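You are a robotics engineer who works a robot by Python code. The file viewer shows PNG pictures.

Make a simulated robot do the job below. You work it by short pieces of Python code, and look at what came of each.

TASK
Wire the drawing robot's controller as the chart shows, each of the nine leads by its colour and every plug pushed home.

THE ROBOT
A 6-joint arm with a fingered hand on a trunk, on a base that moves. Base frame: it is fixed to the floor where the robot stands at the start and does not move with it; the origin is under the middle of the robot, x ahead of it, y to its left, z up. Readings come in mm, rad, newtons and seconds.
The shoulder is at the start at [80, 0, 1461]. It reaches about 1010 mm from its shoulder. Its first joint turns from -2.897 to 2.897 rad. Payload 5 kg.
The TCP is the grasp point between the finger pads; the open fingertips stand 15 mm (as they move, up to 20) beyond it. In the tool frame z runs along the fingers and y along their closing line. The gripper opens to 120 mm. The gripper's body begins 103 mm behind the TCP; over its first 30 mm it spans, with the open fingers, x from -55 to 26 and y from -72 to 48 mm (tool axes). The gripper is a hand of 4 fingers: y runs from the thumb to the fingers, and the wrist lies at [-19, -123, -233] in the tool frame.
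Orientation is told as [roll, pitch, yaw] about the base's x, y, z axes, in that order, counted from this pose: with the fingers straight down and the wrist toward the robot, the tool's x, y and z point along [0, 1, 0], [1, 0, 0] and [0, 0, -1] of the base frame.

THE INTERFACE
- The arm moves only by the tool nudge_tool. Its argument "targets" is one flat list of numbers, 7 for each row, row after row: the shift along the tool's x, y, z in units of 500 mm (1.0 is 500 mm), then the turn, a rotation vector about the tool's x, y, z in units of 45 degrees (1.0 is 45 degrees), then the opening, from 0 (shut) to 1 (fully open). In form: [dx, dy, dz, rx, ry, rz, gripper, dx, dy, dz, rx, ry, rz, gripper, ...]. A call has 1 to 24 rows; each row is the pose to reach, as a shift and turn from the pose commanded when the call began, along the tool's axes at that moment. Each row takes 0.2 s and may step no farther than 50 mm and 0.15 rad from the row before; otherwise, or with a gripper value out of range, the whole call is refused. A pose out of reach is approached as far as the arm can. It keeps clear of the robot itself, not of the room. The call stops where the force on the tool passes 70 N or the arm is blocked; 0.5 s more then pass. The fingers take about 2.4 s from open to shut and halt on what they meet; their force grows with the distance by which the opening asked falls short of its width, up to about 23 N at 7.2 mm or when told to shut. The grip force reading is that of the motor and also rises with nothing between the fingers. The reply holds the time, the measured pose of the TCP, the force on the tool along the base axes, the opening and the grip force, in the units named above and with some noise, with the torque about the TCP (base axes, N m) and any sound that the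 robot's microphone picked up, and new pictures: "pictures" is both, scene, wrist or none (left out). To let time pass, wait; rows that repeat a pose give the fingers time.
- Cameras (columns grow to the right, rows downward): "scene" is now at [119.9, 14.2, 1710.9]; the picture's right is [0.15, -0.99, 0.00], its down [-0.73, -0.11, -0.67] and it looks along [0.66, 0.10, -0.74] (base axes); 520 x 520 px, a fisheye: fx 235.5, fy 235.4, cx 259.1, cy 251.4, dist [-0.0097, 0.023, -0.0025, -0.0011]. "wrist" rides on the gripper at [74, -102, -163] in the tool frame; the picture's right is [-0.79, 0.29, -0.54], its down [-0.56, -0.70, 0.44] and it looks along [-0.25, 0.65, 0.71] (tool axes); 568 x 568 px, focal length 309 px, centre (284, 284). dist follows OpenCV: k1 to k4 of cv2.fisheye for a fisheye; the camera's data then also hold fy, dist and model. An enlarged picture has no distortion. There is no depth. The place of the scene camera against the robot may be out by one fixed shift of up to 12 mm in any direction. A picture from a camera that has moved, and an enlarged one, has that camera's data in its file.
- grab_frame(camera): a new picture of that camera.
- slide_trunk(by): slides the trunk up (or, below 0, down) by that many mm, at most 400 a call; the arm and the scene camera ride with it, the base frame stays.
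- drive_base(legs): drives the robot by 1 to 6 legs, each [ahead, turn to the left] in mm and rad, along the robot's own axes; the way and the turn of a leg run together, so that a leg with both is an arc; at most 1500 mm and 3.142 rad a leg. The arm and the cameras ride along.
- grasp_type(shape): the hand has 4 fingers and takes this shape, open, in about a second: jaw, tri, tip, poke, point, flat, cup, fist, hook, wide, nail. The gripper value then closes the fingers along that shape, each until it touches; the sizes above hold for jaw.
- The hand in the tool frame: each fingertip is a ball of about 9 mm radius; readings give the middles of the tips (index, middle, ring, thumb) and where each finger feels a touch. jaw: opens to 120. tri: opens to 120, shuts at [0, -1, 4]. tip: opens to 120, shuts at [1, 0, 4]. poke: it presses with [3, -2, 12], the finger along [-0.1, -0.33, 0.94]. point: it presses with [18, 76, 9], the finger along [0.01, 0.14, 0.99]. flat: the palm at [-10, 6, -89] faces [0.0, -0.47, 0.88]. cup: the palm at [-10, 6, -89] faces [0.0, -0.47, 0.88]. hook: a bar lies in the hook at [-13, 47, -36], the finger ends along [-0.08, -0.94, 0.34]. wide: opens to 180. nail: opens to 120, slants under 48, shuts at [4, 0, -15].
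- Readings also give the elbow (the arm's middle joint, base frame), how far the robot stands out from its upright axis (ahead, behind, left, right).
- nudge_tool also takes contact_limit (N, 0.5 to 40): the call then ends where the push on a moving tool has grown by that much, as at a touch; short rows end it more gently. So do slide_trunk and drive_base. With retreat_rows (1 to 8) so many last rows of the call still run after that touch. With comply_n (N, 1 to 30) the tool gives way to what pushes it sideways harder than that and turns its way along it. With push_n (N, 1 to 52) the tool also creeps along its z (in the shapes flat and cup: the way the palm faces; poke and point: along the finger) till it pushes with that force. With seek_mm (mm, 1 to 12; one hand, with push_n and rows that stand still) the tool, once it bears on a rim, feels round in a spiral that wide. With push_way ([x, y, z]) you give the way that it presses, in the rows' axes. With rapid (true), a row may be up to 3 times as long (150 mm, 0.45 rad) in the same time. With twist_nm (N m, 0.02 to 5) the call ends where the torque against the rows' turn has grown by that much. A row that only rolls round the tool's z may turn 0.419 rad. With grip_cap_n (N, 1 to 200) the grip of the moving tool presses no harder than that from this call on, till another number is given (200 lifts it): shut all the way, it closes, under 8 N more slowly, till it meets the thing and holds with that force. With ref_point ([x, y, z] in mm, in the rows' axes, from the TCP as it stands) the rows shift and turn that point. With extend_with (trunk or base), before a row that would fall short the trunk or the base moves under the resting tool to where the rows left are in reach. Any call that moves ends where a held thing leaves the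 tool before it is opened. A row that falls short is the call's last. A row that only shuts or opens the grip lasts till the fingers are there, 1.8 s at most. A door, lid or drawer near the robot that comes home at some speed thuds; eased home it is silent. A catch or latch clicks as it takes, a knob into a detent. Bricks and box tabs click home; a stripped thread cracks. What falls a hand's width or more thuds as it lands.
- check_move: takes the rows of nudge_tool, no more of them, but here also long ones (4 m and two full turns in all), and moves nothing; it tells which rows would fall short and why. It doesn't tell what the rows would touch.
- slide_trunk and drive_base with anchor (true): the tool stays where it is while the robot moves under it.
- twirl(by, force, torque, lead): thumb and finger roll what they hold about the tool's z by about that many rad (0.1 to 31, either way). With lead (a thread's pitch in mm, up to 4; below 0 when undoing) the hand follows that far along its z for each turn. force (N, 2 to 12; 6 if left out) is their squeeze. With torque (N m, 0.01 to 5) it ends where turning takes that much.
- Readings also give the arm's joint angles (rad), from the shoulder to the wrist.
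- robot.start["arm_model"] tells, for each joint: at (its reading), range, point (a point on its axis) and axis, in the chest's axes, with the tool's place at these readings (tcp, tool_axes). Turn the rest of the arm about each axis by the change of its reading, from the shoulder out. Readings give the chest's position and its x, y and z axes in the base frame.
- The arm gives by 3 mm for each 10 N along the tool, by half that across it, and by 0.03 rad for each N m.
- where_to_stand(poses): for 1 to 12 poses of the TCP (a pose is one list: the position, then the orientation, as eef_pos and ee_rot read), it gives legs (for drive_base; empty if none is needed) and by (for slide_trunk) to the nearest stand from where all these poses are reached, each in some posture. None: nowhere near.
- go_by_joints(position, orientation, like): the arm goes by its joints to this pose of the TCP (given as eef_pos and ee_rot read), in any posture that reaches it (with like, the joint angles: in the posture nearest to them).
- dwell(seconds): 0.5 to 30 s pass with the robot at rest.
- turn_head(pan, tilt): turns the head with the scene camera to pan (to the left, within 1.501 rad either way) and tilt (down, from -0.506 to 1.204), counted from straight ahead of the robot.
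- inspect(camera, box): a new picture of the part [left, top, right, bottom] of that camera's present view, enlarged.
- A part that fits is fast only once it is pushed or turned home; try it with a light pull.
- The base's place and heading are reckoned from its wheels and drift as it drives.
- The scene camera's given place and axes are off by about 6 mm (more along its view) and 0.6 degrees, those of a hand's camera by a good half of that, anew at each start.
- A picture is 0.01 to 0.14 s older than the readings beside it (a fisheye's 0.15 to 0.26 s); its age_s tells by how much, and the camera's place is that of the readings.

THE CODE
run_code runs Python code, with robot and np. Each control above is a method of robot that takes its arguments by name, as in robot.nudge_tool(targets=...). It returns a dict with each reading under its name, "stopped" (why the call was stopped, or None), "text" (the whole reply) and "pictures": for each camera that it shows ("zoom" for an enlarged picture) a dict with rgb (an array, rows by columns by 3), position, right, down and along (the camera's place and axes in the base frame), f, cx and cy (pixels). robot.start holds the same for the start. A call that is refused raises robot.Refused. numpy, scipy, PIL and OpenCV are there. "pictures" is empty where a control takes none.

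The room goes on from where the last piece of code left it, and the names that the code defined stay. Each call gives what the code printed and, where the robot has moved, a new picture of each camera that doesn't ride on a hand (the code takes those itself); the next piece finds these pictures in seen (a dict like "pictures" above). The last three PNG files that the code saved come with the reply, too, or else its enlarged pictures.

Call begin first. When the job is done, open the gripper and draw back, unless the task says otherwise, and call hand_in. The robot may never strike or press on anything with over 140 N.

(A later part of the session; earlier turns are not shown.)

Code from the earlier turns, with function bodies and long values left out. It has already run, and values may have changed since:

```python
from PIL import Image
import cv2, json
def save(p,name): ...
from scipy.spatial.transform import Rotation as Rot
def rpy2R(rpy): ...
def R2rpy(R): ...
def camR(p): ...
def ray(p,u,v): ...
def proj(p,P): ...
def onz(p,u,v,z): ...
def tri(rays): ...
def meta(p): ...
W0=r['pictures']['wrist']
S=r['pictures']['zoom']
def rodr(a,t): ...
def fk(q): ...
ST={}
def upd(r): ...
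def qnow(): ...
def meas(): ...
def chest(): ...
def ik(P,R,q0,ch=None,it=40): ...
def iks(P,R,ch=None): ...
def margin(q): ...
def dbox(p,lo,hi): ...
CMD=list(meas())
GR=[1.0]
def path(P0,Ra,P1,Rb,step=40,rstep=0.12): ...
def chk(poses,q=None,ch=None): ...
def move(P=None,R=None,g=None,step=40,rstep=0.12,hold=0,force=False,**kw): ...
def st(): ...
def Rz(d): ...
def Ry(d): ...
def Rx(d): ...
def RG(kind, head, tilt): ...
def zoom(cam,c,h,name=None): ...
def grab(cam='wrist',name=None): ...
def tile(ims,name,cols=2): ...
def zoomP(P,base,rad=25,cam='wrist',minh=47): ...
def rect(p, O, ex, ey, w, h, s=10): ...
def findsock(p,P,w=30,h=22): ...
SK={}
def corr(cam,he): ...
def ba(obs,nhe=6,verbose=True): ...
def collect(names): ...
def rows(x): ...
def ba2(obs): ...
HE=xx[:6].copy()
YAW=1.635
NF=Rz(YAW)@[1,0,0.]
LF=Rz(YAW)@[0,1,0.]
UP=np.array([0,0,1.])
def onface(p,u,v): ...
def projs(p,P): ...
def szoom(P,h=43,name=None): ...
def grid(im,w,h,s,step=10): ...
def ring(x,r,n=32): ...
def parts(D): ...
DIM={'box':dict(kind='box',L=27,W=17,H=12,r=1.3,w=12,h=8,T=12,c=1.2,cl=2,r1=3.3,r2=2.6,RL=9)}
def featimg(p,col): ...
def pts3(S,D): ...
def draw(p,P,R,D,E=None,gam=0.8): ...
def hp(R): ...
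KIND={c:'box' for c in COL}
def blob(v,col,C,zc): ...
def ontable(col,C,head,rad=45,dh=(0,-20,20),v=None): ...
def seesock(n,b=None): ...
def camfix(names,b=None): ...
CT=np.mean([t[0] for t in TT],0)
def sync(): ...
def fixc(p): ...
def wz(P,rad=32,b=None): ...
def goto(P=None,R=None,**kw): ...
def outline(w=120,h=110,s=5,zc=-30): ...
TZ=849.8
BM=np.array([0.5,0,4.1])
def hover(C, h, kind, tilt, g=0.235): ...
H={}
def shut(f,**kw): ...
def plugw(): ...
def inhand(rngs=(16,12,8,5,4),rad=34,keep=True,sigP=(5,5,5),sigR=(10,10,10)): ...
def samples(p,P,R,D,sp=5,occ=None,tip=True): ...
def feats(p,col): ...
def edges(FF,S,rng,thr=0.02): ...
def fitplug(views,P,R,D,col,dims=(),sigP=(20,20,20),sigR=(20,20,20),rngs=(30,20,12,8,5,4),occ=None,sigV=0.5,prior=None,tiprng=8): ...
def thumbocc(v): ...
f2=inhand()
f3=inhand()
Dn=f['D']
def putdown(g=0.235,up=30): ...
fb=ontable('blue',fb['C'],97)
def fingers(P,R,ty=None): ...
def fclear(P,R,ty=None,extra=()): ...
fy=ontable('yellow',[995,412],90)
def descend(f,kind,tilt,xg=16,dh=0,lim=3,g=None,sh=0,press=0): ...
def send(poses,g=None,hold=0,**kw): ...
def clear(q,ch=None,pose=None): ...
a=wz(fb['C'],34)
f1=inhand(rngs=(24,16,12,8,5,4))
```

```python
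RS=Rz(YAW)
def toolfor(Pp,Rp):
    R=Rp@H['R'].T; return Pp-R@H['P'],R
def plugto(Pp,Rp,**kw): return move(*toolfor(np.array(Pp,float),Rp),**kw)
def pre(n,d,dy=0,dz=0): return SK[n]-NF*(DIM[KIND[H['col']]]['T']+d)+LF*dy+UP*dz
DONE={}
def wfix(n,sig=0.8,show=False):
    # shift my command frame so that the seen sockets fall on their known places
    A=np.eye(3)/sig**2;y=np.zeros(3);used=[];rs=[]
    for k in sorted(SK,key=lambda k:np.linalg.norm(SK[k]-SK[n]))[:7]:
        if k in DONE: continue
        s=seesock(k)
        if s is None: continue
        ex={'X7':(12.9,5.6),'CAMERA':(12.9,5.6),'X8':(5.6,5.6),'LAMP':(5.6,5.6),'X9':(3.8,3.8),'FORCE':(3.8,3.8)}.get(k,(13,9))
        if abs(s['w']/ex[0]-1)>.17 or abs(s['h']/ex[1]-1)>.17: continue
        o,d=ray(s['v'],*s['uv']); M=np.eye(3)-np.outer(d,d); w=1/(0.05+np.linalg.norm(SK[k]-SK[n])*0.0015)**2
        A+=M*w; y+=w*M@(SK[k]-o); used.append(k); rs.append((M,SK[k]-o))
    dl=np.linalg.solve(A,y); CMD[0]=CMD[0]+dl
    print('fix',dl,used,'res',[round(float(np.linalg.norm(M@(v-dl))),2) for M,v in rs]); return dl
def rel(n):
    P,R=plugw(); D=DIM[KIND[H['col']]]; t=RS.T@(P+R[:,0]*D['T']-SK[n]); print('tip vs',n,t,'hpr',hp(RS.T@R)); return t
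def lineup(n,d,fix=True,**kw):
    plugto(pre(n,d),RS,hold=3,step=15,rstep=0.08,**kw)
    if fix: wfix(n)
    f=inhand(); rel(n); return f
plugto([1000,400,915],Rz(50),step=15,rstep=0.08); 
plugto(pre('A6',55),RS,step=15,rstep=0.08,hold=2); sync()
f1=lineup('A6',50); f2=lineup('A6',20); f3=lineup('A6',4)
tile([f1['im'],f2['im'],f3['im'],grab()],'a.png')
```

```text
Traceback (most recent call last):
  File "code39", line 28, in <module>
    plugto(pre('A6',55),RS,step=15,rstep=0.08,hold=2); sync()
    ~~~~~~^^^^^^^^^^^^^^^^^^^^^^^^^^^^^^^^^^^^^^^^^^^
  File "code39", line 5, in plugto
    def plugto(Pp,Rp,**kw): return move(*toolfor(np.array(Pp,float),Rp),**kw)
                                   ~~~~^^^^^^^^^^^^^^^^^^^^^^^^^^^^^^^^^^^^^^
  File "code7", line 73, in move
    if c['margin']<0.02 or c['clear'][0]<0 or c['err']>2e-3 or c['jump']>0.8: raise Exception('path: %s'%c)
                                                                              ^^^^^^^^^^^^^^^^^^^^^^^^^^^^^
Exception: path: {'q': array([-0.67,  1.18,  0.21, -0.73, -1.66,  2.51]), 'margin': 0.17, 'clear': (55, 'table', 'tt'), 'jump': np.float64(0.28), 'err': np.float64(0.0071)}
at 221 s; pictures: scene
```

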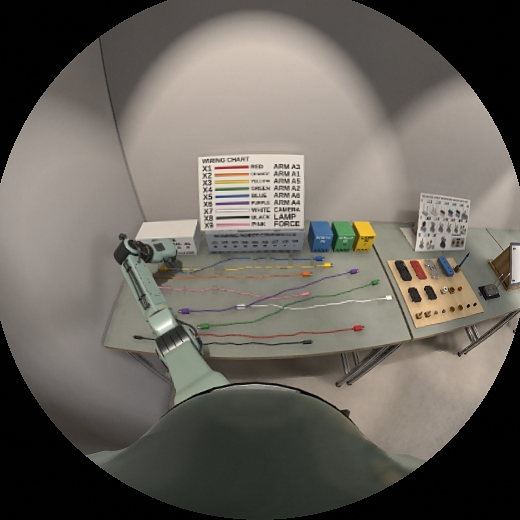

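```python
c=corr(W0,HE)
for n,uv,z in [('left foot',(113,372),0),('bar end',(337,481),10),('bar mid',(520,490),10),('leg1 foot',(375,478),10),('leg2',(495,558),10),('base corner',(175,545),250),('base corner',(175,545),100),('base corner',(175,545),400)]: print(n,onz(c,*uv,z))
for n,uv in [('L foot',(97,410)),('R foot1',(343,444)),('R foot2',(362,446)),('far',(357,420)),('far2',(380,420))]: print(n,onz(S,*uv,0))
print(robot.where_to_stand(poses=[list(toolfor(pre('A6',-13),RS)[0])+list(R2rpy(toolfor(pre('A6',-13),RS)[1])), list(toolfor(pre('A4',-13),RS)[0])+list(R2rpy(toolfor(pre('A6',-13),RS)[1]))])['text'])
Image.fromarray(cv2.resize(np.asarray(W0['rgb']).astype(np.uint8),(1136,1136),interpolation=cv2.INTER_CUBIC)).save('a.png')
```

```text
left foot [646.9  543.07   0.  ]
bar end [ 684.44 -528.82   10.  ]
bar mid [ 1201.98 -2088.79    10.  ]
leg1 foot [ 781.25 -756.24   10.  ]
leg2 [  727.44 -1688.64    10.  ]
base corner [284.8  151.87 250.  ]
base corner [282.2  100.45 100.  ]
base corner [287.4 203.3 400. ]
L foot [632.78 539.19   0.  ]
R foot1 [ 658.74 -530.18    0.  ]
R foot2 [ 663.11 -608.15    0.  ]
far [ 767.54 -601.29    0.  ]
far2 [ 783.08 -700.94    0.  ]
legs: [[0.0, 0.785], [318.2, 0.0], [0.0, -0.785]]
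by: 100.0
at 221 s; pictures: scene, a.png
```

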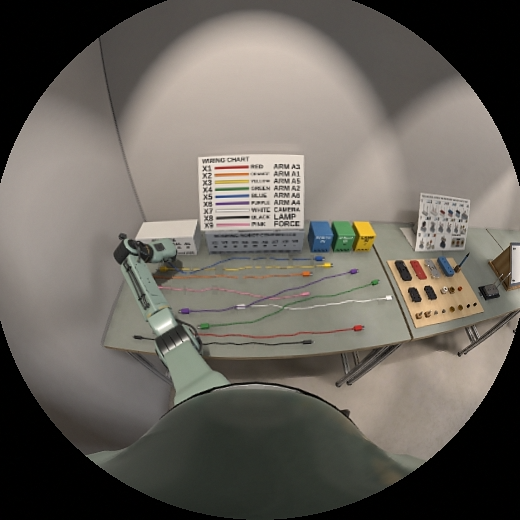

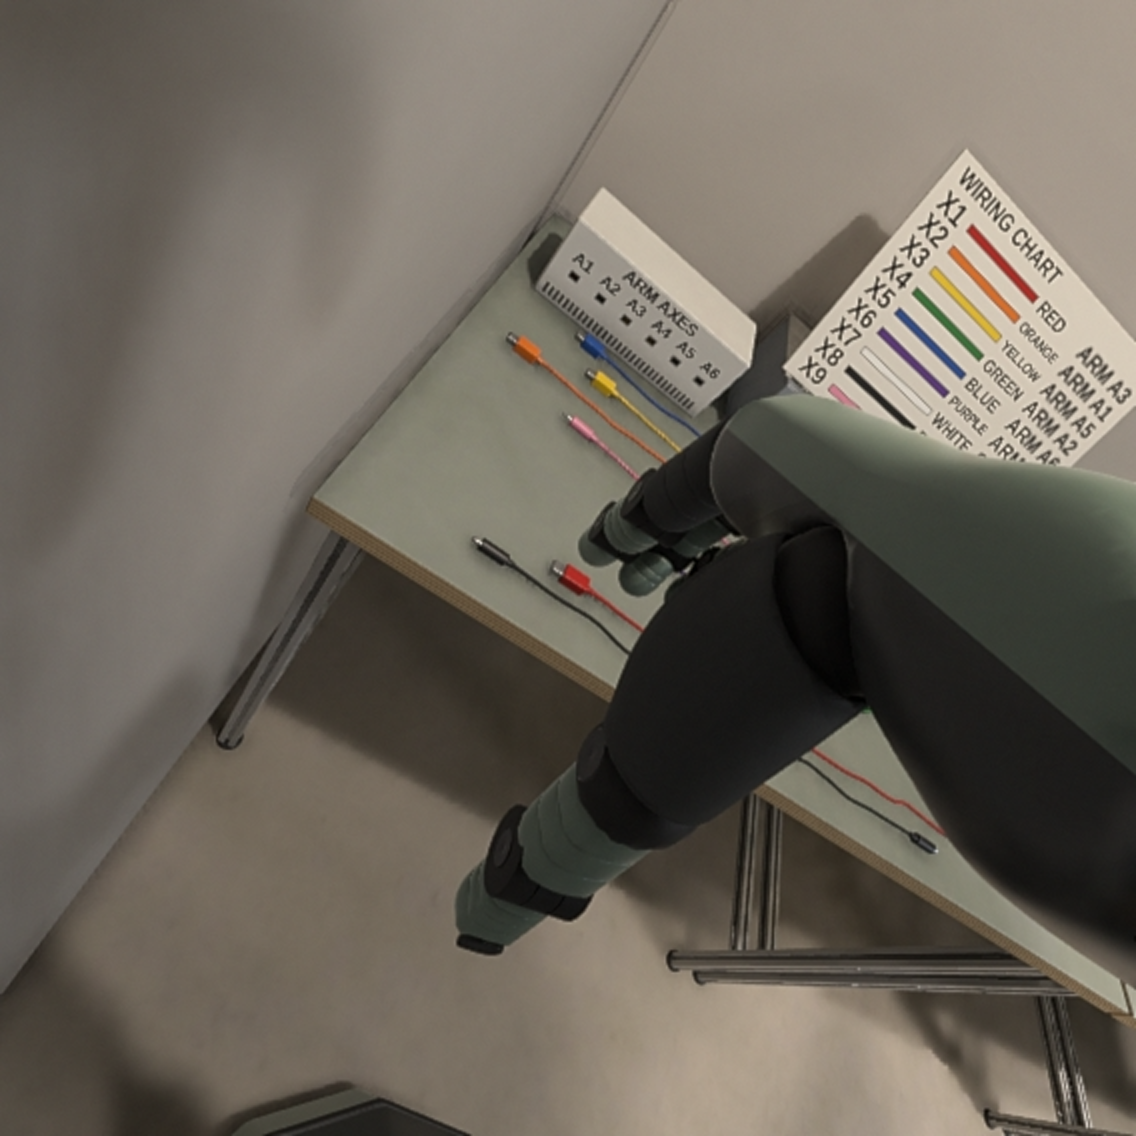

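```python
c0=CMD[0].copy()
r=upd(robot.drive_base(legs=[[130,0]],anchor=True)); print(r['text']); sync(); print(CMD[0]-c0)
plugto(pre('A6',55),RS,step=15,rstep=0.08,hold=2); sync()
b=grab(name='b.png')
for n in ['A6','X1','X2','X3','X5']:
    s=seesock(n); print(n,None if s is None else (s['Q']-SK[n],s['w'],s['h']))
```

```text
time_s: 223.9
eef_pos: [986.2, 386.3, 922.9]
ee_rot: [0.404, -0.032, -0.831]
contact_force: [-1.3, 0.3, -0.2]
torque: [0.02, -0.02, 0.03]
finger_gap: 12.3
gripper_force: 10.5
shape: tip
fingertips: [[1.4, 14.2, 5.3], [-11.6, -2.6, -69.5], [-32.8, -5.3, -77.7], [0.8, -15.8, 2.9]]
touch: [[0.7, 6.7, 4.4], -, -, [2.2, -9.5, 4.1]]
joint angles: [-0.848, 0.499, 0.0, 1.585, -0.723, -1.709, 1.567]
elbow: [610.7, 168.7, 993.4]
trunk travel left (down, up): [-611.0, 229.0]
robot x, y, heading: [376.8, -3.0, 0.005]
stands out: [640.0, 296.0, 494.0, 338.0]
chest position: [379.4, -1.0, 1331.5]
chest axes: [[1.0, 0.0018, 0.0002], [-0.0018, 1.0, -0.0002], [-0.0002, 0.0002, 1.0]]
head pan, tilt: [0.002, 0.798]
[-1.62  0.39 -1.24]
Traceback (most recent call last):
  File "code41", line 4, in <module>
    plugto(pre('A6',55),RS,step=15,rstep=0.08,hold=2); sync()
    ~~~~~~^^^^^^^^^^^^^^^^^^^^^^^^^^^^^^^^^^^^^^^^^^^
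  File "code39", line 5, in plugto
    def plugto(Pp,Rp,**kw): return move(*toolfor(np.array(Pp,float),Rp),**kw)
                                   ~~~~^^^^^^^^^^^^^^^^^^^^^^^^^^^^^^^^^^^^^^
  File "code7", line 73, in move
    if c['margin']<0.02 or c['clear'][0]<0 or c['err']>2e-3 or c['jump']>0.8: raise Exception('path: %s'%c)
                                                                              ^^^^^^^^^^^^^^^^^^^^^^^^^^^^^
Exception: path: {'q': array([-0.8 ,  0.69,  1.2 , -0.82, -2.11,  2.25]), 'margin': -0.1, 'clear': (55, 'table', 'tt'), 'jump': np.float64(0.07), 'err': np.float64(0.0)}
at 224 s; pictures: scene
```

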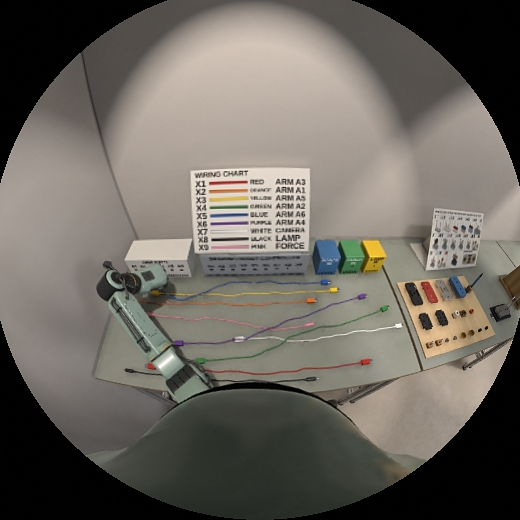

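```python
def score(poses,ch):
    best=9
    for P,R in poses:
        w=P+R@[-19,-123,-233]-ch[0]; a=-np.arctan2(w[1],w[0]-80)
        ok=-9
        for q5,q7 in((-0.7,1.6),(0.7,-1.6),(0,0)):
            q,e=ik(P,R,np.array([a,0.6,1.3,q5,-1.4,q7]),ch,it=25)
            if e<1e-3:
                m=min(margin(q),q[2]-0.45,clear(q,ch)[0]/100+0.2 if clear(q,ch)[2][0]=='L' else 9); ok=max(ok,m); break
        best=min(best,ok)
    return best
ps=[toolfor(pre('A6',d),RS) for d in (55,-13)]
for z in (1330,1360,1390,1420,1450): print(z,round(score(ps,(np.array([379,0,z]),np.eye(3))),2))
def insposes(n,kind,tilt): return [(SK[n]-NF*d+[0,0,8],RG(kind,YAW,tilt)) for d in (85,16)]
for n,k,t in [('A4','A',22),('A5','A',22),('A6','A',22),('A1','B',38),('A3','B',38),('X1','A',22),('X1','B',38),('X6','B',38),('X6','A',22),('X9','A',22),('FORCE','A',22),('LAMP','A',22),('FORCE','B',38),('LAMP','B',38)]:
    print(n,k,[[round(score(insposes(n,k,t),(np.array([x,y,z]),np.eye(3))),2) for x,z in((250,1330),(320,1380),(380,1430))] for y in (-150,0,170)])
```

```text
1330 -0.1
1360 -0.05
1390 0.01
1420 0.07
1450 -9
A4 A [[-9, -9, -9], [-9, -9, -9], [np.float64(0.15), 0.14, 0.13]]
A5 A [[-9, -9, -9], [-9, -9, np.float64(-0.02)], [0.19, 0.15, 0.15]]
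A6 A [[-9, -9, -9], [-9, np.float64(0.03), 0.14], [0.2, 0.17, 0.18]]
A1 B [[-9, -9, -9], [np.float64(-0.11), np.float64(0.4), np.float64(0.56)], [np.float64(0.66), 0.86, 0.89]]
A3 B [[-9, -9, np.float64(0.21)], [np.float64(0.41), np.float64(0.69), np.float64(0.81)], [0.71, 0.76, 0.79]]
X1 A [[-9, -9, np.float64(0.09)], [0.2, 0.16, 0.15], [0.27, 0.26, 0.3]]
X1 B [[np.float64(0.63), 0.85, 0.9], [0.63, 0.67, 0.76], [-1.42, -1.38, -1.29]]
X6 B [[0.58, 0.61, 0.68], [-1.36, -1.31, -1.23], [-1.09, -1.05, -0.97]]
X6 A [[0.22, 0.19, 0.2], [0.31, 0.31, 0.35], [0.46, 0.49, 0.57]]
X9 A [[0.29, 0.29, 0.33], [0.42, 0.45, 0.52], [np.float64(0.52), 0.64, 0.72]]
FORCE A [[0.4, 0.42, 0.48], [0.56, 0.59, 0.67], [np.float64(0.02), np.float64(0.48), np.float64(0.66)]]
LAMP A [[np.float64(0.43), 0.67, 0.74], [-9, np.float64(0.27), np.float64(0.49)], [-9, -9, -9]]
FORCE B [[-1.2, -1.16, -1.08], [-9, -0.9, np.float64(-0.89)], [-9, -9, -9]]
LAMP B [[-9, -9, -0.7], [-9, -9, -9], [-9, -9, -9]]
at 224 s; pictures: none, as the robot has not moved
```

```python
r=upd(robot.slide_trunk(by=70,anchor=True)); print(r['stopped'],r['eef_pos'],r['chest position']); sync()
plugto(pre('A6',45),RS,step=15,rstep=0.08,hold=2); sync(); st()
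b=grab(name='b.png')
for n in ['A6','X1','X2','X3','X5']:
    s=seesock(n); print(n,None if s is None else (s['Q']-SK[n],s['w'],s['h']))
f1=lineup('A6',40); save(dict(rgb=f1['im']),'a.png')
```

```text
None [986.6, 387.0, 921.5] [379.1, -1.1, 1401.7]
t 228.7 pos [997.7 305.8 909.8] dP [0.09 0.56 0.22] dR [ 0.03 -0.    0.07] F [0.8, 0.2, -0.4] gap 13.0 gf 10.7 q [-0.79  0.69  1.   -0.75 -1.96  2.4 ]
A6 (array([ 0.05, -2.66, -3.73]), np.float64(12.808922030488242), np.float64(9.678896577900279))
X1 (array([ 0.13, -4.59, -3.53]), np.float64(11.476954599012222), np.float64(9.014964035957163))
X2 (array([ 0.13, -4.61, -2.95]), np.float64(11.146126676228304), np.float64(8.979636310158705))
X3 (array([ 0.16, -5.29, -2.47]), np.float64(10.268375789083192), np.float64(8.653906551974725))
X5 (array([ 0.17, -5.6 , -2.63]), np.float64(10.177046528660943), np.float64(8.947888606813548))
fix [0.24 0.42 0.8 ] ['A6', 'A5', 'A4', 'X1', 'X2'] res [0.03, 0.01, 0.14, 0.21, 0.36]
in hand: hpr [-0.3 -1.  -2.3] ball in plug [-16.7   -0.57   5.46] change [ 0.12  0.28  0.39 -2.29  1.04 -1.91] fit 104 109 0.27
tip vs A6 [-39.65  -0.21   0.72] hpr [-1.9 -1.  -2.3]
at 230 s; pictures: scene, b.png, a.png
```

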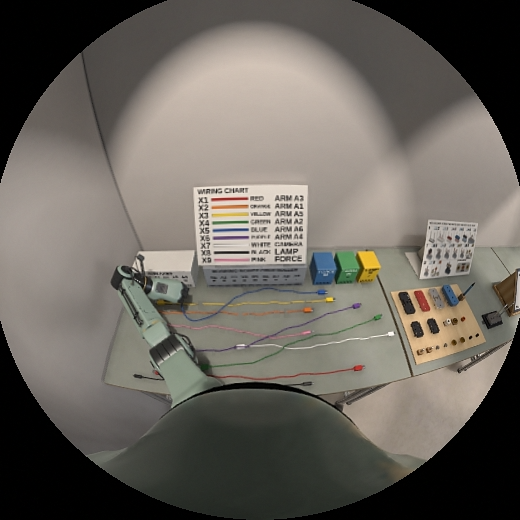

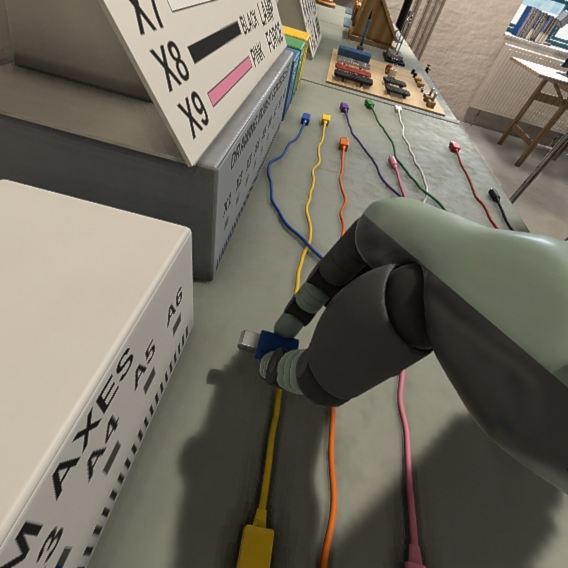

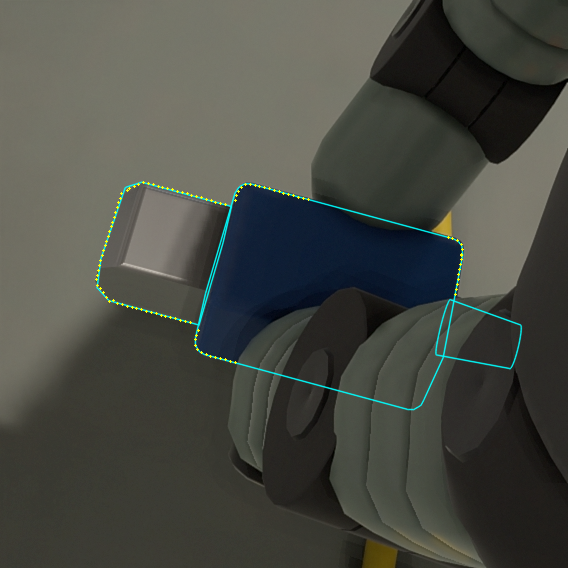

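```python
f1=lineup('A6',25); f2=lineup('A6',3,fix=False)
def push(d,lim,step=1.5):
    c=CMD[0].copy(); r=move(CMD[0]+NF*d,contact_limit=lim,step=step,hold=1)
    print('pushed',RS.T@(CMD[0]-c),'F',RS.T@r['contact_force'],'gap',r['finger_gap'],'gf',r['gripper_force']); return r
plugto(pre('A6',2),RS,hold=1)
r=push(10,5); f3=inhand(rngs=(8,5,4),keep=False); rel('A6')
tile([f2['im'],f3['im']],'a.png')
```

```text
fix [-0.45 -0.41 -0.33] ['A6', 'A5', 'A4', 'X1'] res [0.01, 0.08, 0.12, 0.27]
in hand: hpr [0.9 1.5 1.1] ball in plug [-16.81   0.14   6.43] change [ 0.27 -0.61 -0.89  1.12 -1.46 -0.67] fit 130 135 0.22
tip vs A6 [-25.2   -1.33  -0.55] hpr [-0.7  1.5  1.1]
in hand: hpr [ 1.9  0.4 -0.1] ball in plug [-16.75  -0.04   6.38] change [-0.01  0.18  0.06 -0.08 -0.42  0.28] fit 124 133 0.23
tip vs A6 [-3.01  0.31  0.26] hpr [ 0.3  0.4 -0.1]
STOPPED: stopped in row 8: the force on the tool changed by as much a
pushed [ 5.9  -0.09  0.45] F [-2.78  0.88 -0.2 ] gap 7.8 gf 22.8
in hand: hpr [4.9 4.2 3.5] ball in plug [-16.01   2.07   8.9 ] change [ 0.02 -1.39 -2.45  3.79 -4.26  3.23] fit 49 50 0.29
tip vs A6 [ 3.87 -0.03  0.35] hpr [ 0.2 -0.2 -0.2]
at 235 s; pictures: scene, a.png
```

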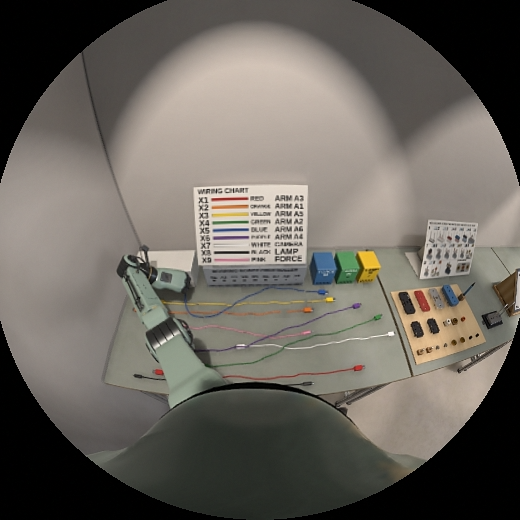

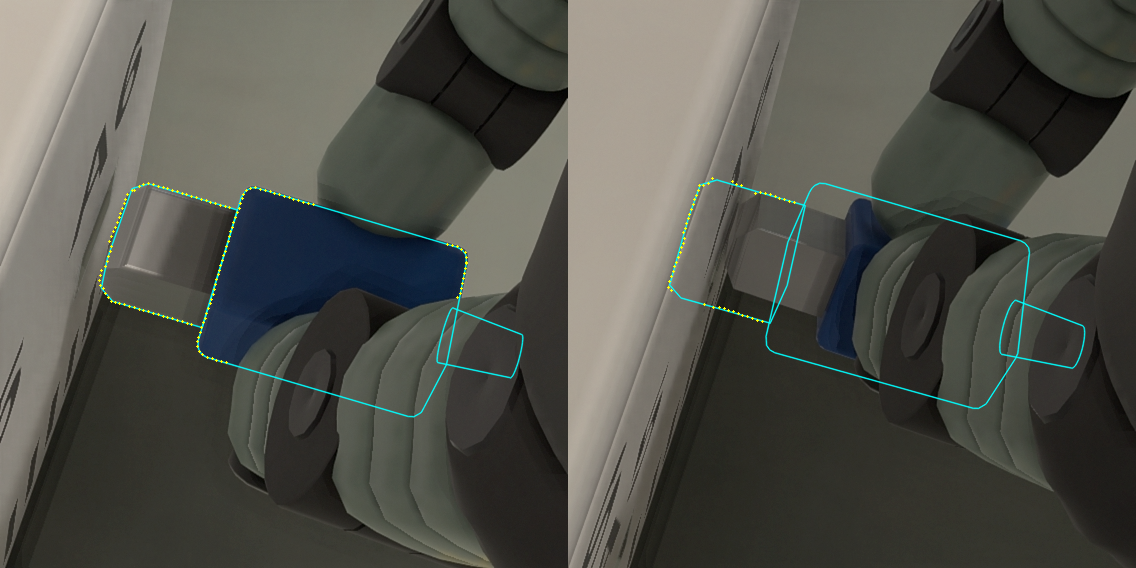

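```python
print(r['text'])
r=upd(robot.dwell(seconds=0.5)); print(r['text'])
P,R=plugw(); tile([wz(P,34),grab(),szoom(P,30)],'a.png',3)
```

```text
time_s: 234.5
eef_pos: [1047.5, 306.2, 911.1]
ee_rot: [0.381, -0.016, -1.635]
contact_force: [-2.8, 0.8, -0.2]
torque: [0.01, -0.05, 0.03]
finger_gap: 7.8
gripper_force: 22.8
shape: tip
fingertips: [[5.5, 10.9, 5.3], [-11.6, -2.6, -69.5], [-32.8, -5.3, -77.7], [0.2, -6.9, 1.1]]
touch: [[-1.1, 10.8, 14.4], -, -, [0.9, -2.0, 5.3]]
joint angles: [-0.728, 0.803, 0.0, 0.799, -0.724, -1.827, 2.381]
elbow: [697.6, 213.4, 1144.2]
joints allow a turn about the tool's z of: [0.524, -5.061]
trunk travel left (down, up): [-679.0, 161.0]
robot x, y, heading: [376.7, -3.0, 0.005]
stands out: [696.0, 296.0, 507.0, 338.0]
chest position: [378.7, -0.6, 1400.8]
chest axes: [[1.0, 0.0022, 0.0009], [-0.0022, 1.0, -0.0004], [-0.0009, 0.0004, 1.0]]
head pan, tilt: [0.002, 0.798]
stopped in row 8: the force on the tool changed by as much as was asked; the commanded pose now lies on the row's line, as far along as the tool got
time_s: 236.0
eef_pos: [1047.5, 306.0, 909.5]
ee_rot: [0.38, -0.016, -1.638]
contact_force: [0.0, -1.4, 0.2]
mean force: [-0.04, 0.18, 0.08]
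torque: [-0.01, 0.0, -0.01]
finger_gap: 9.0
gripper_force: 10.3
shape: tip
fingertips: [[2.3, 10.2, 4.0], [-13.0, -2.6, -70.0], [-32.8, -5.3, -77.7], [-3.3, -9.4, 2.7]]
touch: [[-4.1, 11.8, 14.4], -, -, [-3.1, -2.7, 4.7]]
joint angles: [-0.726, 0.805, 0.0, 0.796, -0.726, -1.826, 2.382]
elbow: [699.0, 212.4, 1143.8]
trunk travel left (down, up): [-679.0, 161.0]
robot x, y, heading: [376.8, -3.0, 0.005]
stands out: [697.0, 296.0, 506.0, 338.0]
chest position: [379.2, -0.3, 1400.5]
chest axes: [[1.0, 0.0017, 0.0], [-0.0017, 1.0, -0.0001], [0.0, 0.0001, 1.0]]
head pan, tilt: [0.002, 0.798]
at 236 s; pictures: scene, a.png
```

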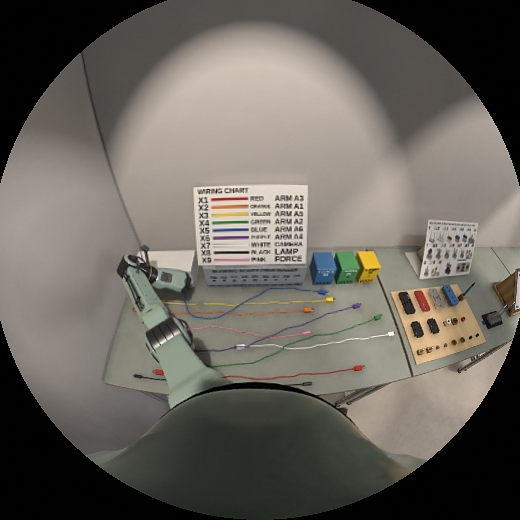

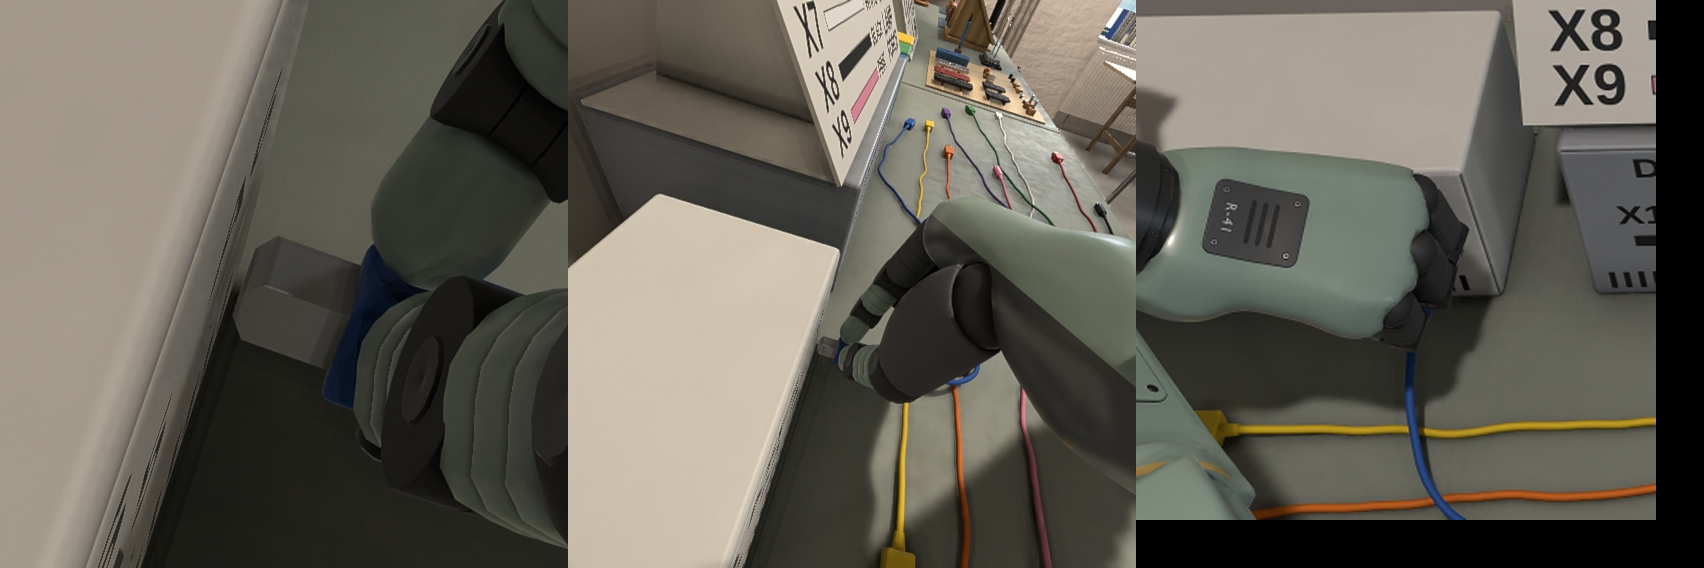

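```python
move(CMD[0]-NF*20,step=5); move(CMD[0]-[0,0,30],step=6); r=move(CMD[0]-[0,0,20],contact_limit=2.5,step=2); st()
move(g=0.27,hold=4); move(CMD[0]+[-10,0,45],step=10); sync()
fb=ontable('blue',[1025,306],0); save(dict(rgb=fb['im']),'a.png')
move([900,400,930],RG('A',70,15),g=0.2)
NH=[]
for t in (30,15,0,-15,-30,-42):
    R=RG('A',70,t); T=np.array([825,440,TZ+11])-R@BM
    try: goto(T+[0,0,10],R)
    except Exception as e: print(t,e); continue
    sync(); r=move(T+[0,0,-4],contact_limit=3,step=1.2); 
    ft=np.array(ST['fingertips']); z=lambda l:round((CMD[0]+CMD[1]@l)[2]-TZ,1)
    print(t,'index',z(ft[0]),'thumb',z(ft[3]),'touch',r.get('touch'),ft[0],ft[3],'F',r['contact_force'])
    move(CMD[0]+[0,0,14])
```

```text
STOPPED: stopped in row 4: the force on the tool changed by as much a
t 240.3 pos [1028.5  304.6  876.1] dP [ 0.3  -0.24  0.18] dR [ 0.04 -0.03 -0.06] F [0.8, 0.5, 2.1] gap 7.6 gf 13.2 q [-0.74  0.75  0.8  -0.71 -1.8   2.43]
blue centre [1036.11  318.38  856.86] hpr [28.4 -0.   0. ] fit 26 47 0.91 to face 38.0
STOPPED: stopped in row 11: the force on the tool changed by as much 
30 index 11.4 thumb 13.7 touch [None, None, None, [-7.4, -24.1, 15.1]] [ 0.4 20.8  5.7] [  1.4 -22.    3.7] F [1.0, -0.2, -0.2]
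STOPPED: stopped in row 9: the force on the tool changed by as much a
15 index 11.0 thumb 12.1 touch [None, None, None, [-6.7, -23.5, 14.4]] [ 0.4 20.8  5.7] [  0.3 -22.2   4.3] F [0.3, -0.1, 2.4]
STOPPED: stopped in row 11: the force on the tool changed by as much 
0 index 9.9 thumb 12.3 touch [[5.1, 23.4, 15.5], None, None, None] [ 0.4 20.8  5.7] [ -0.4 -21.6   3.4] F [0.0, 0.8, 0.1]
-15 path: {'q': array([-1.1 ,  0.55,  1.23, -0.71, -1.86,  1.18]), 'margin': 0.14, 'clear': (-22, 'wall', 'cam'), 'jump': np.float64(0.11), 'err': np.float64(0.0)}
-30 path: {'q': array([-1.11,  0.75,  0.82, -0.75, -1.9 ,  1.16]), 'margin': 0.1, 'clear': (-53, 'wall', 'cam'), 'jump': np.float64(0.2), 'err': np.float64(0.0001)}
-42 path: {'q': array([-1.12,  0.87,  0.53, -0.75, -1.95,  1.14]), 'margin': 0.06, 'clear': (-70, 'wall', 'L3'), 'jump': np.float64(0.29), 'err': np.float64(0.055)}
at 260 s; pictures: scene, a.png
```

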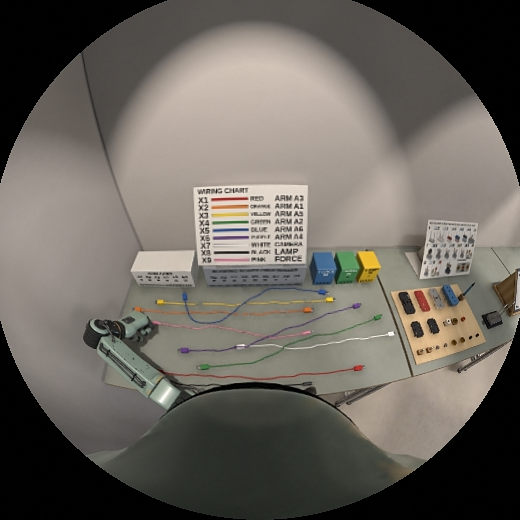

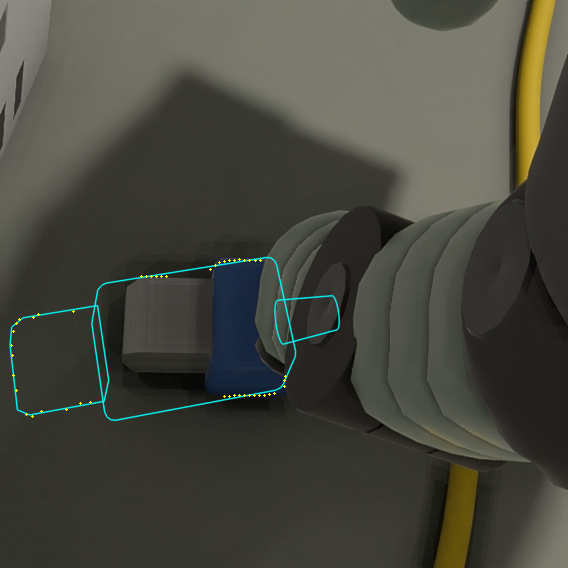

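```python
def nailtest(R,xy=(825,420),extra=0):
    T=np.array([xy[0],xy[1],TZ+11])-R@BM
    goto(T+[0,0,10],R); sync(); r=move(T+[0,0,-4],contact_limit=3,step=1.2); 
    for k in range(1+extra):
        ft=np.array(ST['fingertips']); z=lambda l:round((CMD[0]+CMD[1]@l)[2]-TZ,1)
        print('index',z(ft[0]),'thumb',z(ft[3]),'touch',r.get('touch'),ft[0],ft[3],'F',r['contact_force'],r['finger_gap'])
        if k<extra: r=move(CMD[0]-[0,0,1.2],hold=2); sync()
    move(CMD[0]+[0,0,16])
move([825,400,890],RG('A',100,10)); move([825,400,890],RG('B',-40,10))
for t in (10,20,30,42):
    print(t); 
    try: nailtest(RG('B',-30,t),extra=3 if t==30 else 0)
    except Exception as e: print(e)
```

```text
10
STOPPED: stopped in row 11: the force on the tool changed by as much 
index 10.9 thumb 13.2 touch [[4.8, 23.4, 16.3], None, None, None] [ 0.4 20.8  5.7] [ -0.4 -21.6   3.4] F [0.3, 1.2, 0.9] 26.2
20
STOPPED: stopped in row 10: the force on the tool changed by as much 
index 10.7 thumb 13.1 touch [[5.4, 23.1, 16.0], None, None, None] [ 0.4 20.8  5.7] [ -0.4 -21.6   3.4] F [0.0, 0.7, 0.9] 26.2
30
STOPPED: stopped in row 10: the force on the tool changed by as much 
index 11.2 thumb 13.6 touch [[4.6, 23.5, 15.9], None, None, None] [ 0.4 20.8  5.7] [ -0.4 -21.6   3.4] F [-0.7, 0.0, 0.3] 26.9
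index 12.2 thumb 13.7 touch [[5.2, 22.9, 15.5], None, None, None] [ 0.8 20.2  4.5] [ -0.4 -21.6   3.4] F [-1.0, 0.1, 3.9] 25.1
index 11.5 thumb 14.2 touch [[5.6, 17.4, 14.1], None, None, None] [ 2.2 15.9  3.5] [ -0.3 -15.9   1.8] F [0.5, 1.4, 2.4] 24.8
index 12.3 thumb 13.2 touch [[4.4, 26.9, 15.2], None, None, None] [-0.5 25.3  4.8] [ -0.6 -22.9   3.5] F [-1.5, -2.2, 7.4] 26.1
42
STOPPED: stopped in row 13: the force on the tool changed by as much 
index 10.0 thumb 12.1 touch [[5.2, 22.4, 16.4], None, None, None] [ 0.9 20.9  5. ] [ -0.6 -22.9   3.5] F [0.8, 0.4, 1.1] 26.1
at 284 s; pictures: scene
```

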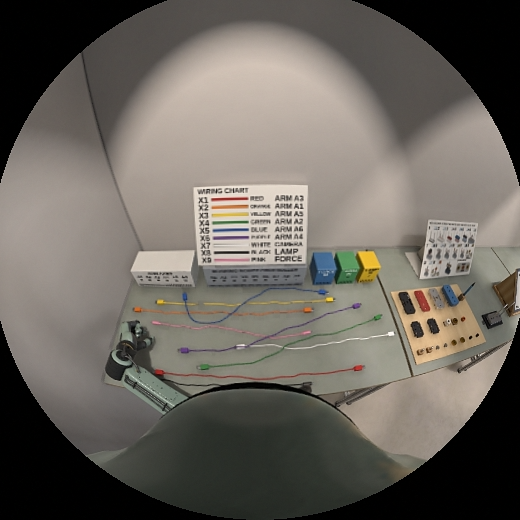

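```python
def RGr(kind,h,tilt,roll=None):
    roll=(3 if kind=='B' else 0) if roll is None else roll
    return Rz(h)@Rx(roll)@RG(kind,0,tilt)
def hover(C,h,kind,tilt,g=0.22,back=None,z=895):
    R=RGr(kind,h,tilt); x=R[:,0].copy(); x[2]=0; x/=np.linalg.norm(x)
    return goto(np.array([C[0],C[1],z])-x*(back if back is not None else 32 if kind=='A' else 10),R,g=g)
def descend(f,kind,tilt,xg=16,dh=0,lim=3,g=None,sh=0,roll=None):
    R=RGr(kind,f['h']+dh,tilt,roll); G=f['P']-f['R'][:,0]*xg; G[2]=TZ+11; T=G-R@BM-R[:,1]*sh
    move(T+[0,0,24],R,g=g,contact_limit=5); r=move(T+[0,0,5],contact_limit=4)
    if not r['stopped']: r=move(T+[0,0,-3.5],contact_limit=lim,step=1.2)
    print('ball height',round((CMD[0]+CMD[1]@BM)[2]-TZ,1),'touch',r.get('touch'),'F',r['contact_force']); return r
move([900,360,930],RG('B',-10,35))
hover([1018,306],0,'B',38); st(); b=grab(); fb=ontable('blue',[1018,306],10); tile([b,fb['im']],'a.png')
```

```text
t 287.1 pos [1028.7  307.4  895.1] dP [ 0.11 -0.05 -0.51] dR [-0.03  0.03 -0.02] F [-0.3, 0.0, -1.1] gap 27.0 gf 0.1 q [-0.38  0.25  1.64  0.47 -1.08 -1.45]
blue centre [1021.82  310.54  856.75] hpr [16.7 -1.5 -0.4] fit 103 121 0.36 to face 52.5
at 287 s; pictures: scene, a.png
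```

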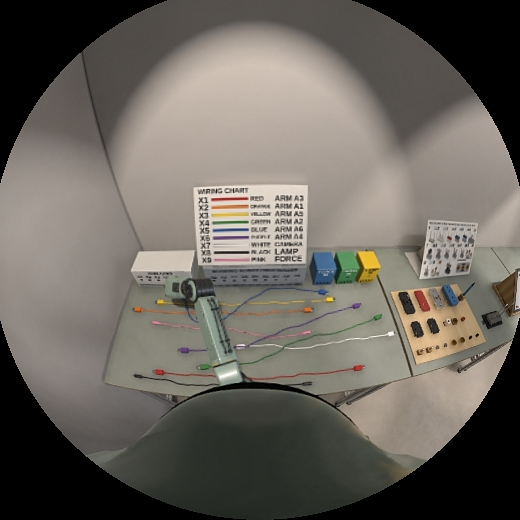

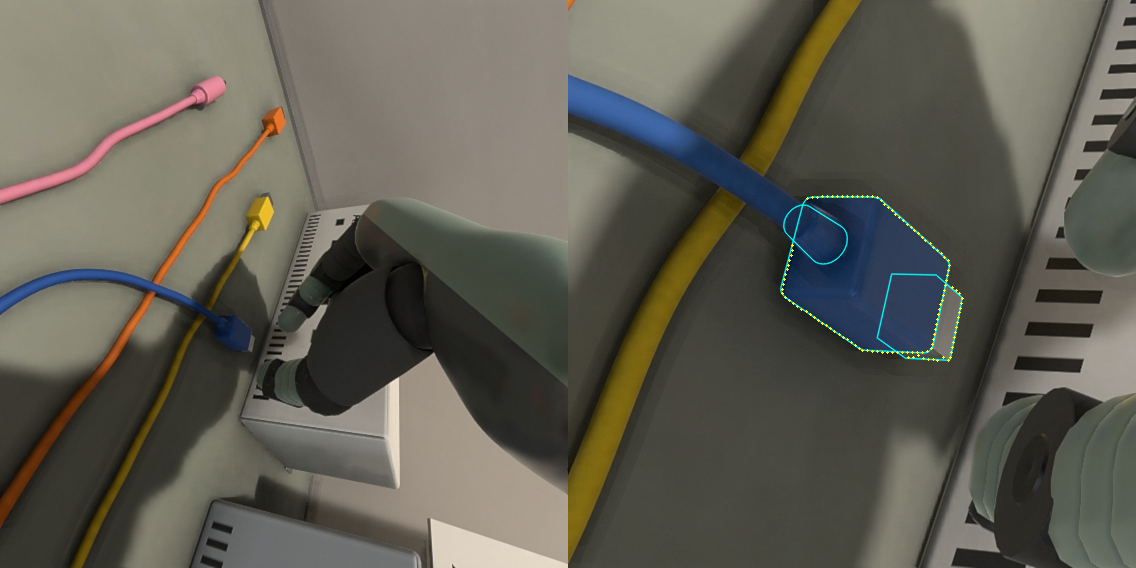

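```python
v=wz(fb['C'],40)
for roll,hh in((0,14.15),(90,16.75)):
    P=fb['P'].copy(); P[2]=TZ+hh/2
    g=fitplug([v],P,Rz(fb['h'])@Rx(roll),DIM['box'],'blue',sigP=(10,3,3),sigR=(3,3,10)); print(roll,g['P'],hp(g['R']),g['good'],g['n'],g['med'])
descend(fb,'B',38); a=wz(fb['C'],34)
shut(fb); move(CMD[0]+[-10,0,35],step=8,hold=2); print(ST['finger_gap'],ST['gripper_force'],ST.get('touch')); f1=inhand(rngs=(24,16,12,8,5,4)); print(f1['sd'])
tile([a,f1['im'],grab(),szoom(CMD[0],30)],'a.png')
```

```text
0 [1034.91  314.37  856.56] [16.8 -2.  -0.6] 121 141 0.44610342095428096
90 [1028.66  309.5   858.51] [ 19.7 -13.6  76.3] 54 97 0.6812840480512102
STOPPED: stopped in row 8: the force on the tool changed by as much a
ball height 13.3 touch [None, None, None, [3.4, -26.6, 16.0]] F [-1.0, 0.0, 2.0]
gap 14.9 gf 10.6 F [-0.3, 0.6, 0.0] tips [2.1, 16.4, 4.8] [-0.7, -15.3, 2.8] touch [[0.9, 9.6, 4.0], None, None, [0.3, -6.8, 3.8]]
14.9 10.6 [[1.0, 9.7, 3.1], None, None, [0.0, -6.6, 2.5]]
in hand: hpr [18.2 -0.9 -2.4] ball in plug [-16.83  -1.98   4.8 ] change [-0.79  0.82  1.38 -2.1  -0.57  1.49] fit 56 63 0.32
[0.38 0.3  0.21 0.45 0.3  0.4 ]
at 295 s; pictures: scene, a.png
```

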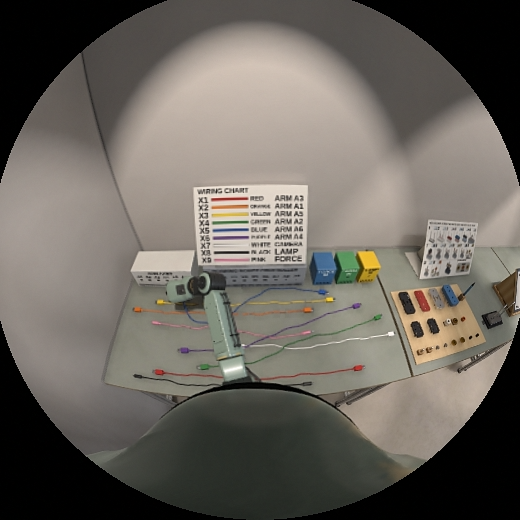

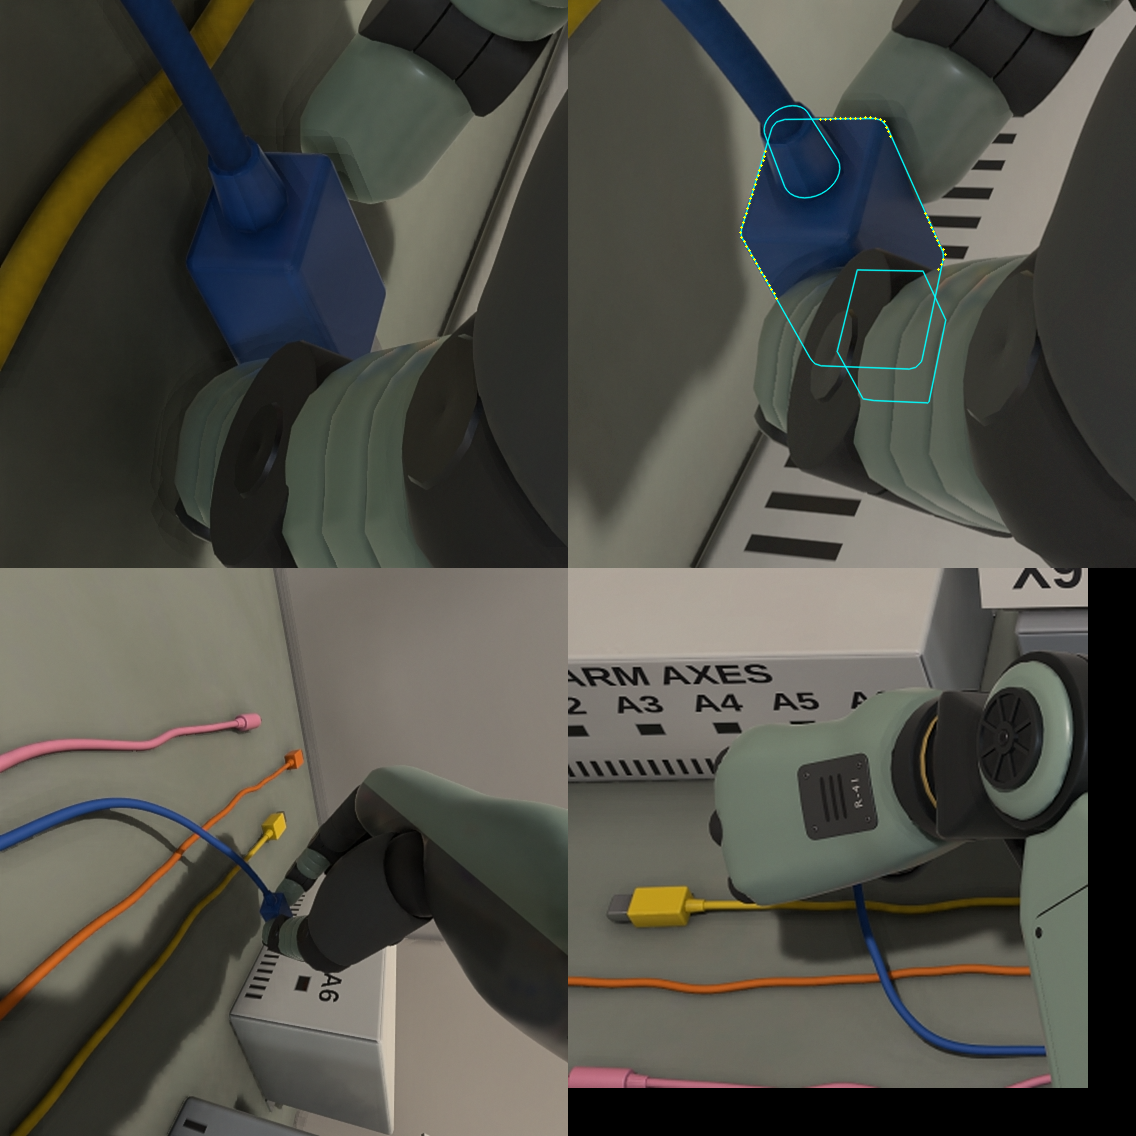

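```python
plugto(pre('A6',25,dz=-10),RS,step=10,rstep=0.06,hold=3); wfix('A6'); f1=inhand(rngs=(10,8,5,4)); 
plugto(pre('A6',10),RS,step=10,hold=3); wfix('A6'); f2=inhand(rngs=(10,8,5,4)); rel('A6')
plugto(pre('A6',1.5),RS,step=5,hold=3); wfix('A6'); f3=inhand(rngs=(10,8,5,4)); rel('A6')
def creep(n,k,st=1.0,fmax=2.0,slipmax=0.9):
    P0,R0_=H['P'].copy(),H['R'].copy(); ims=[]
    for i in range(k):
        r=move(CMD[0]+NF*st,hold=4); F=RS.T@np.array(r.get('mean force',r['contact_force']))
        col=H['col'];D=DIM[KIND[col]]; P,R=plugw(); v=wz(P-R[:,0]*8,34)
        f=fitplug([v],P,R,D,col,sigP=(3,3,3),sigR=(5 if D['kind']=='box' else .01,5,5),rngs=(10,6,4),occ=thumbocc(v),tiprng=0)
        t=RS.T@(f['P']+f['R'][:,0]*D['T']-SK[n]); ims.append(draw(v,f['P'],f['R'],D,f['E'][0]))
        print('cmd tip',round((RS.T@(P+R[:,0]*D['T']-SK[n]))[0],1),'seen',t,'chg',f['x'][:6].round(1),'F',F,'gap',r['finger_gap'],f['good'])
        if abs(F[0])>fmax or np.abs(f['x'][:3]).max()>slipmax or np.abs(f['x'][3:6]).max()>3: break
    return ims
plugto(pre('A6',1.0),RS,hold=1)
ims=creep('A6',6)
tile([f1['im'],f3['im'],ims[-1],grab()],'a.png')
```

```text
fix [0. 0. 0.] [] res []
in hand: hpr [ 2.  -0.2  0. ] ball in plug [-16.61  -1.75   4.71] change [-0.25 -0.21  0.08  0.04  0.16  0.36] fit 58 63 0.26
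fix [-0.85  0.29 -1.14] ['A2'] res [0.21]
in hand: hpr [ 1.8  0.5 -0.7] ball in plug [-16.42  -1.72   4.61] change [-0.15 -0.08  0.09 -0.66 -0.47  0.13] fit 51 64 0.33
tip vs A6 [-11.     0.3   -0.82] hpr [ 0.1  0.5 -0.7]
fix [-0.04 -0.17 -0.36] ['A3', 'A2'] res [0.09, 0.13]
in hand: hpr [ 1.6 -0.1  0.4] ball in plug [-16.58  -1.78   4.68] change [ 0.15  0.1  -0.06  0.44  0.11 -0.02] fit 57 64 0.21
tip vs A6 [-1.39 -0.08 -0.48] hpr [-0.  -0.1  0.4]
cmd tip 0.0 seen [-0.    0.01  0.01] chg [-0.  0. -0. -0. -0.  0.] F [ 0.01 -0.33  0.  ] gap 14.9 57
cmd tip 1.0 seen [1.02 0.01 0.06] chg [ 0.   0.  -0.  -0.2 -0.2 -0. ] F [-0.01 -0.15 -0.26] gap 14.9 56
cmd tip 2.0 seen [1.89 0.04 0.21] chg [-0.1  0.  -0.  -0.3 -0.5  0. ] F [-0.84  0.21 -0.05] gap 14.9 56
cmd tip 3.0 seen [ 2.03 -0.37 -0.31] chg [-1.  -0.5  0.2  0.6  1.1  0.2] F [-1.88  0.44  0.05] gap 14.2 59
at 304 s; pictures: scene, a.png
```

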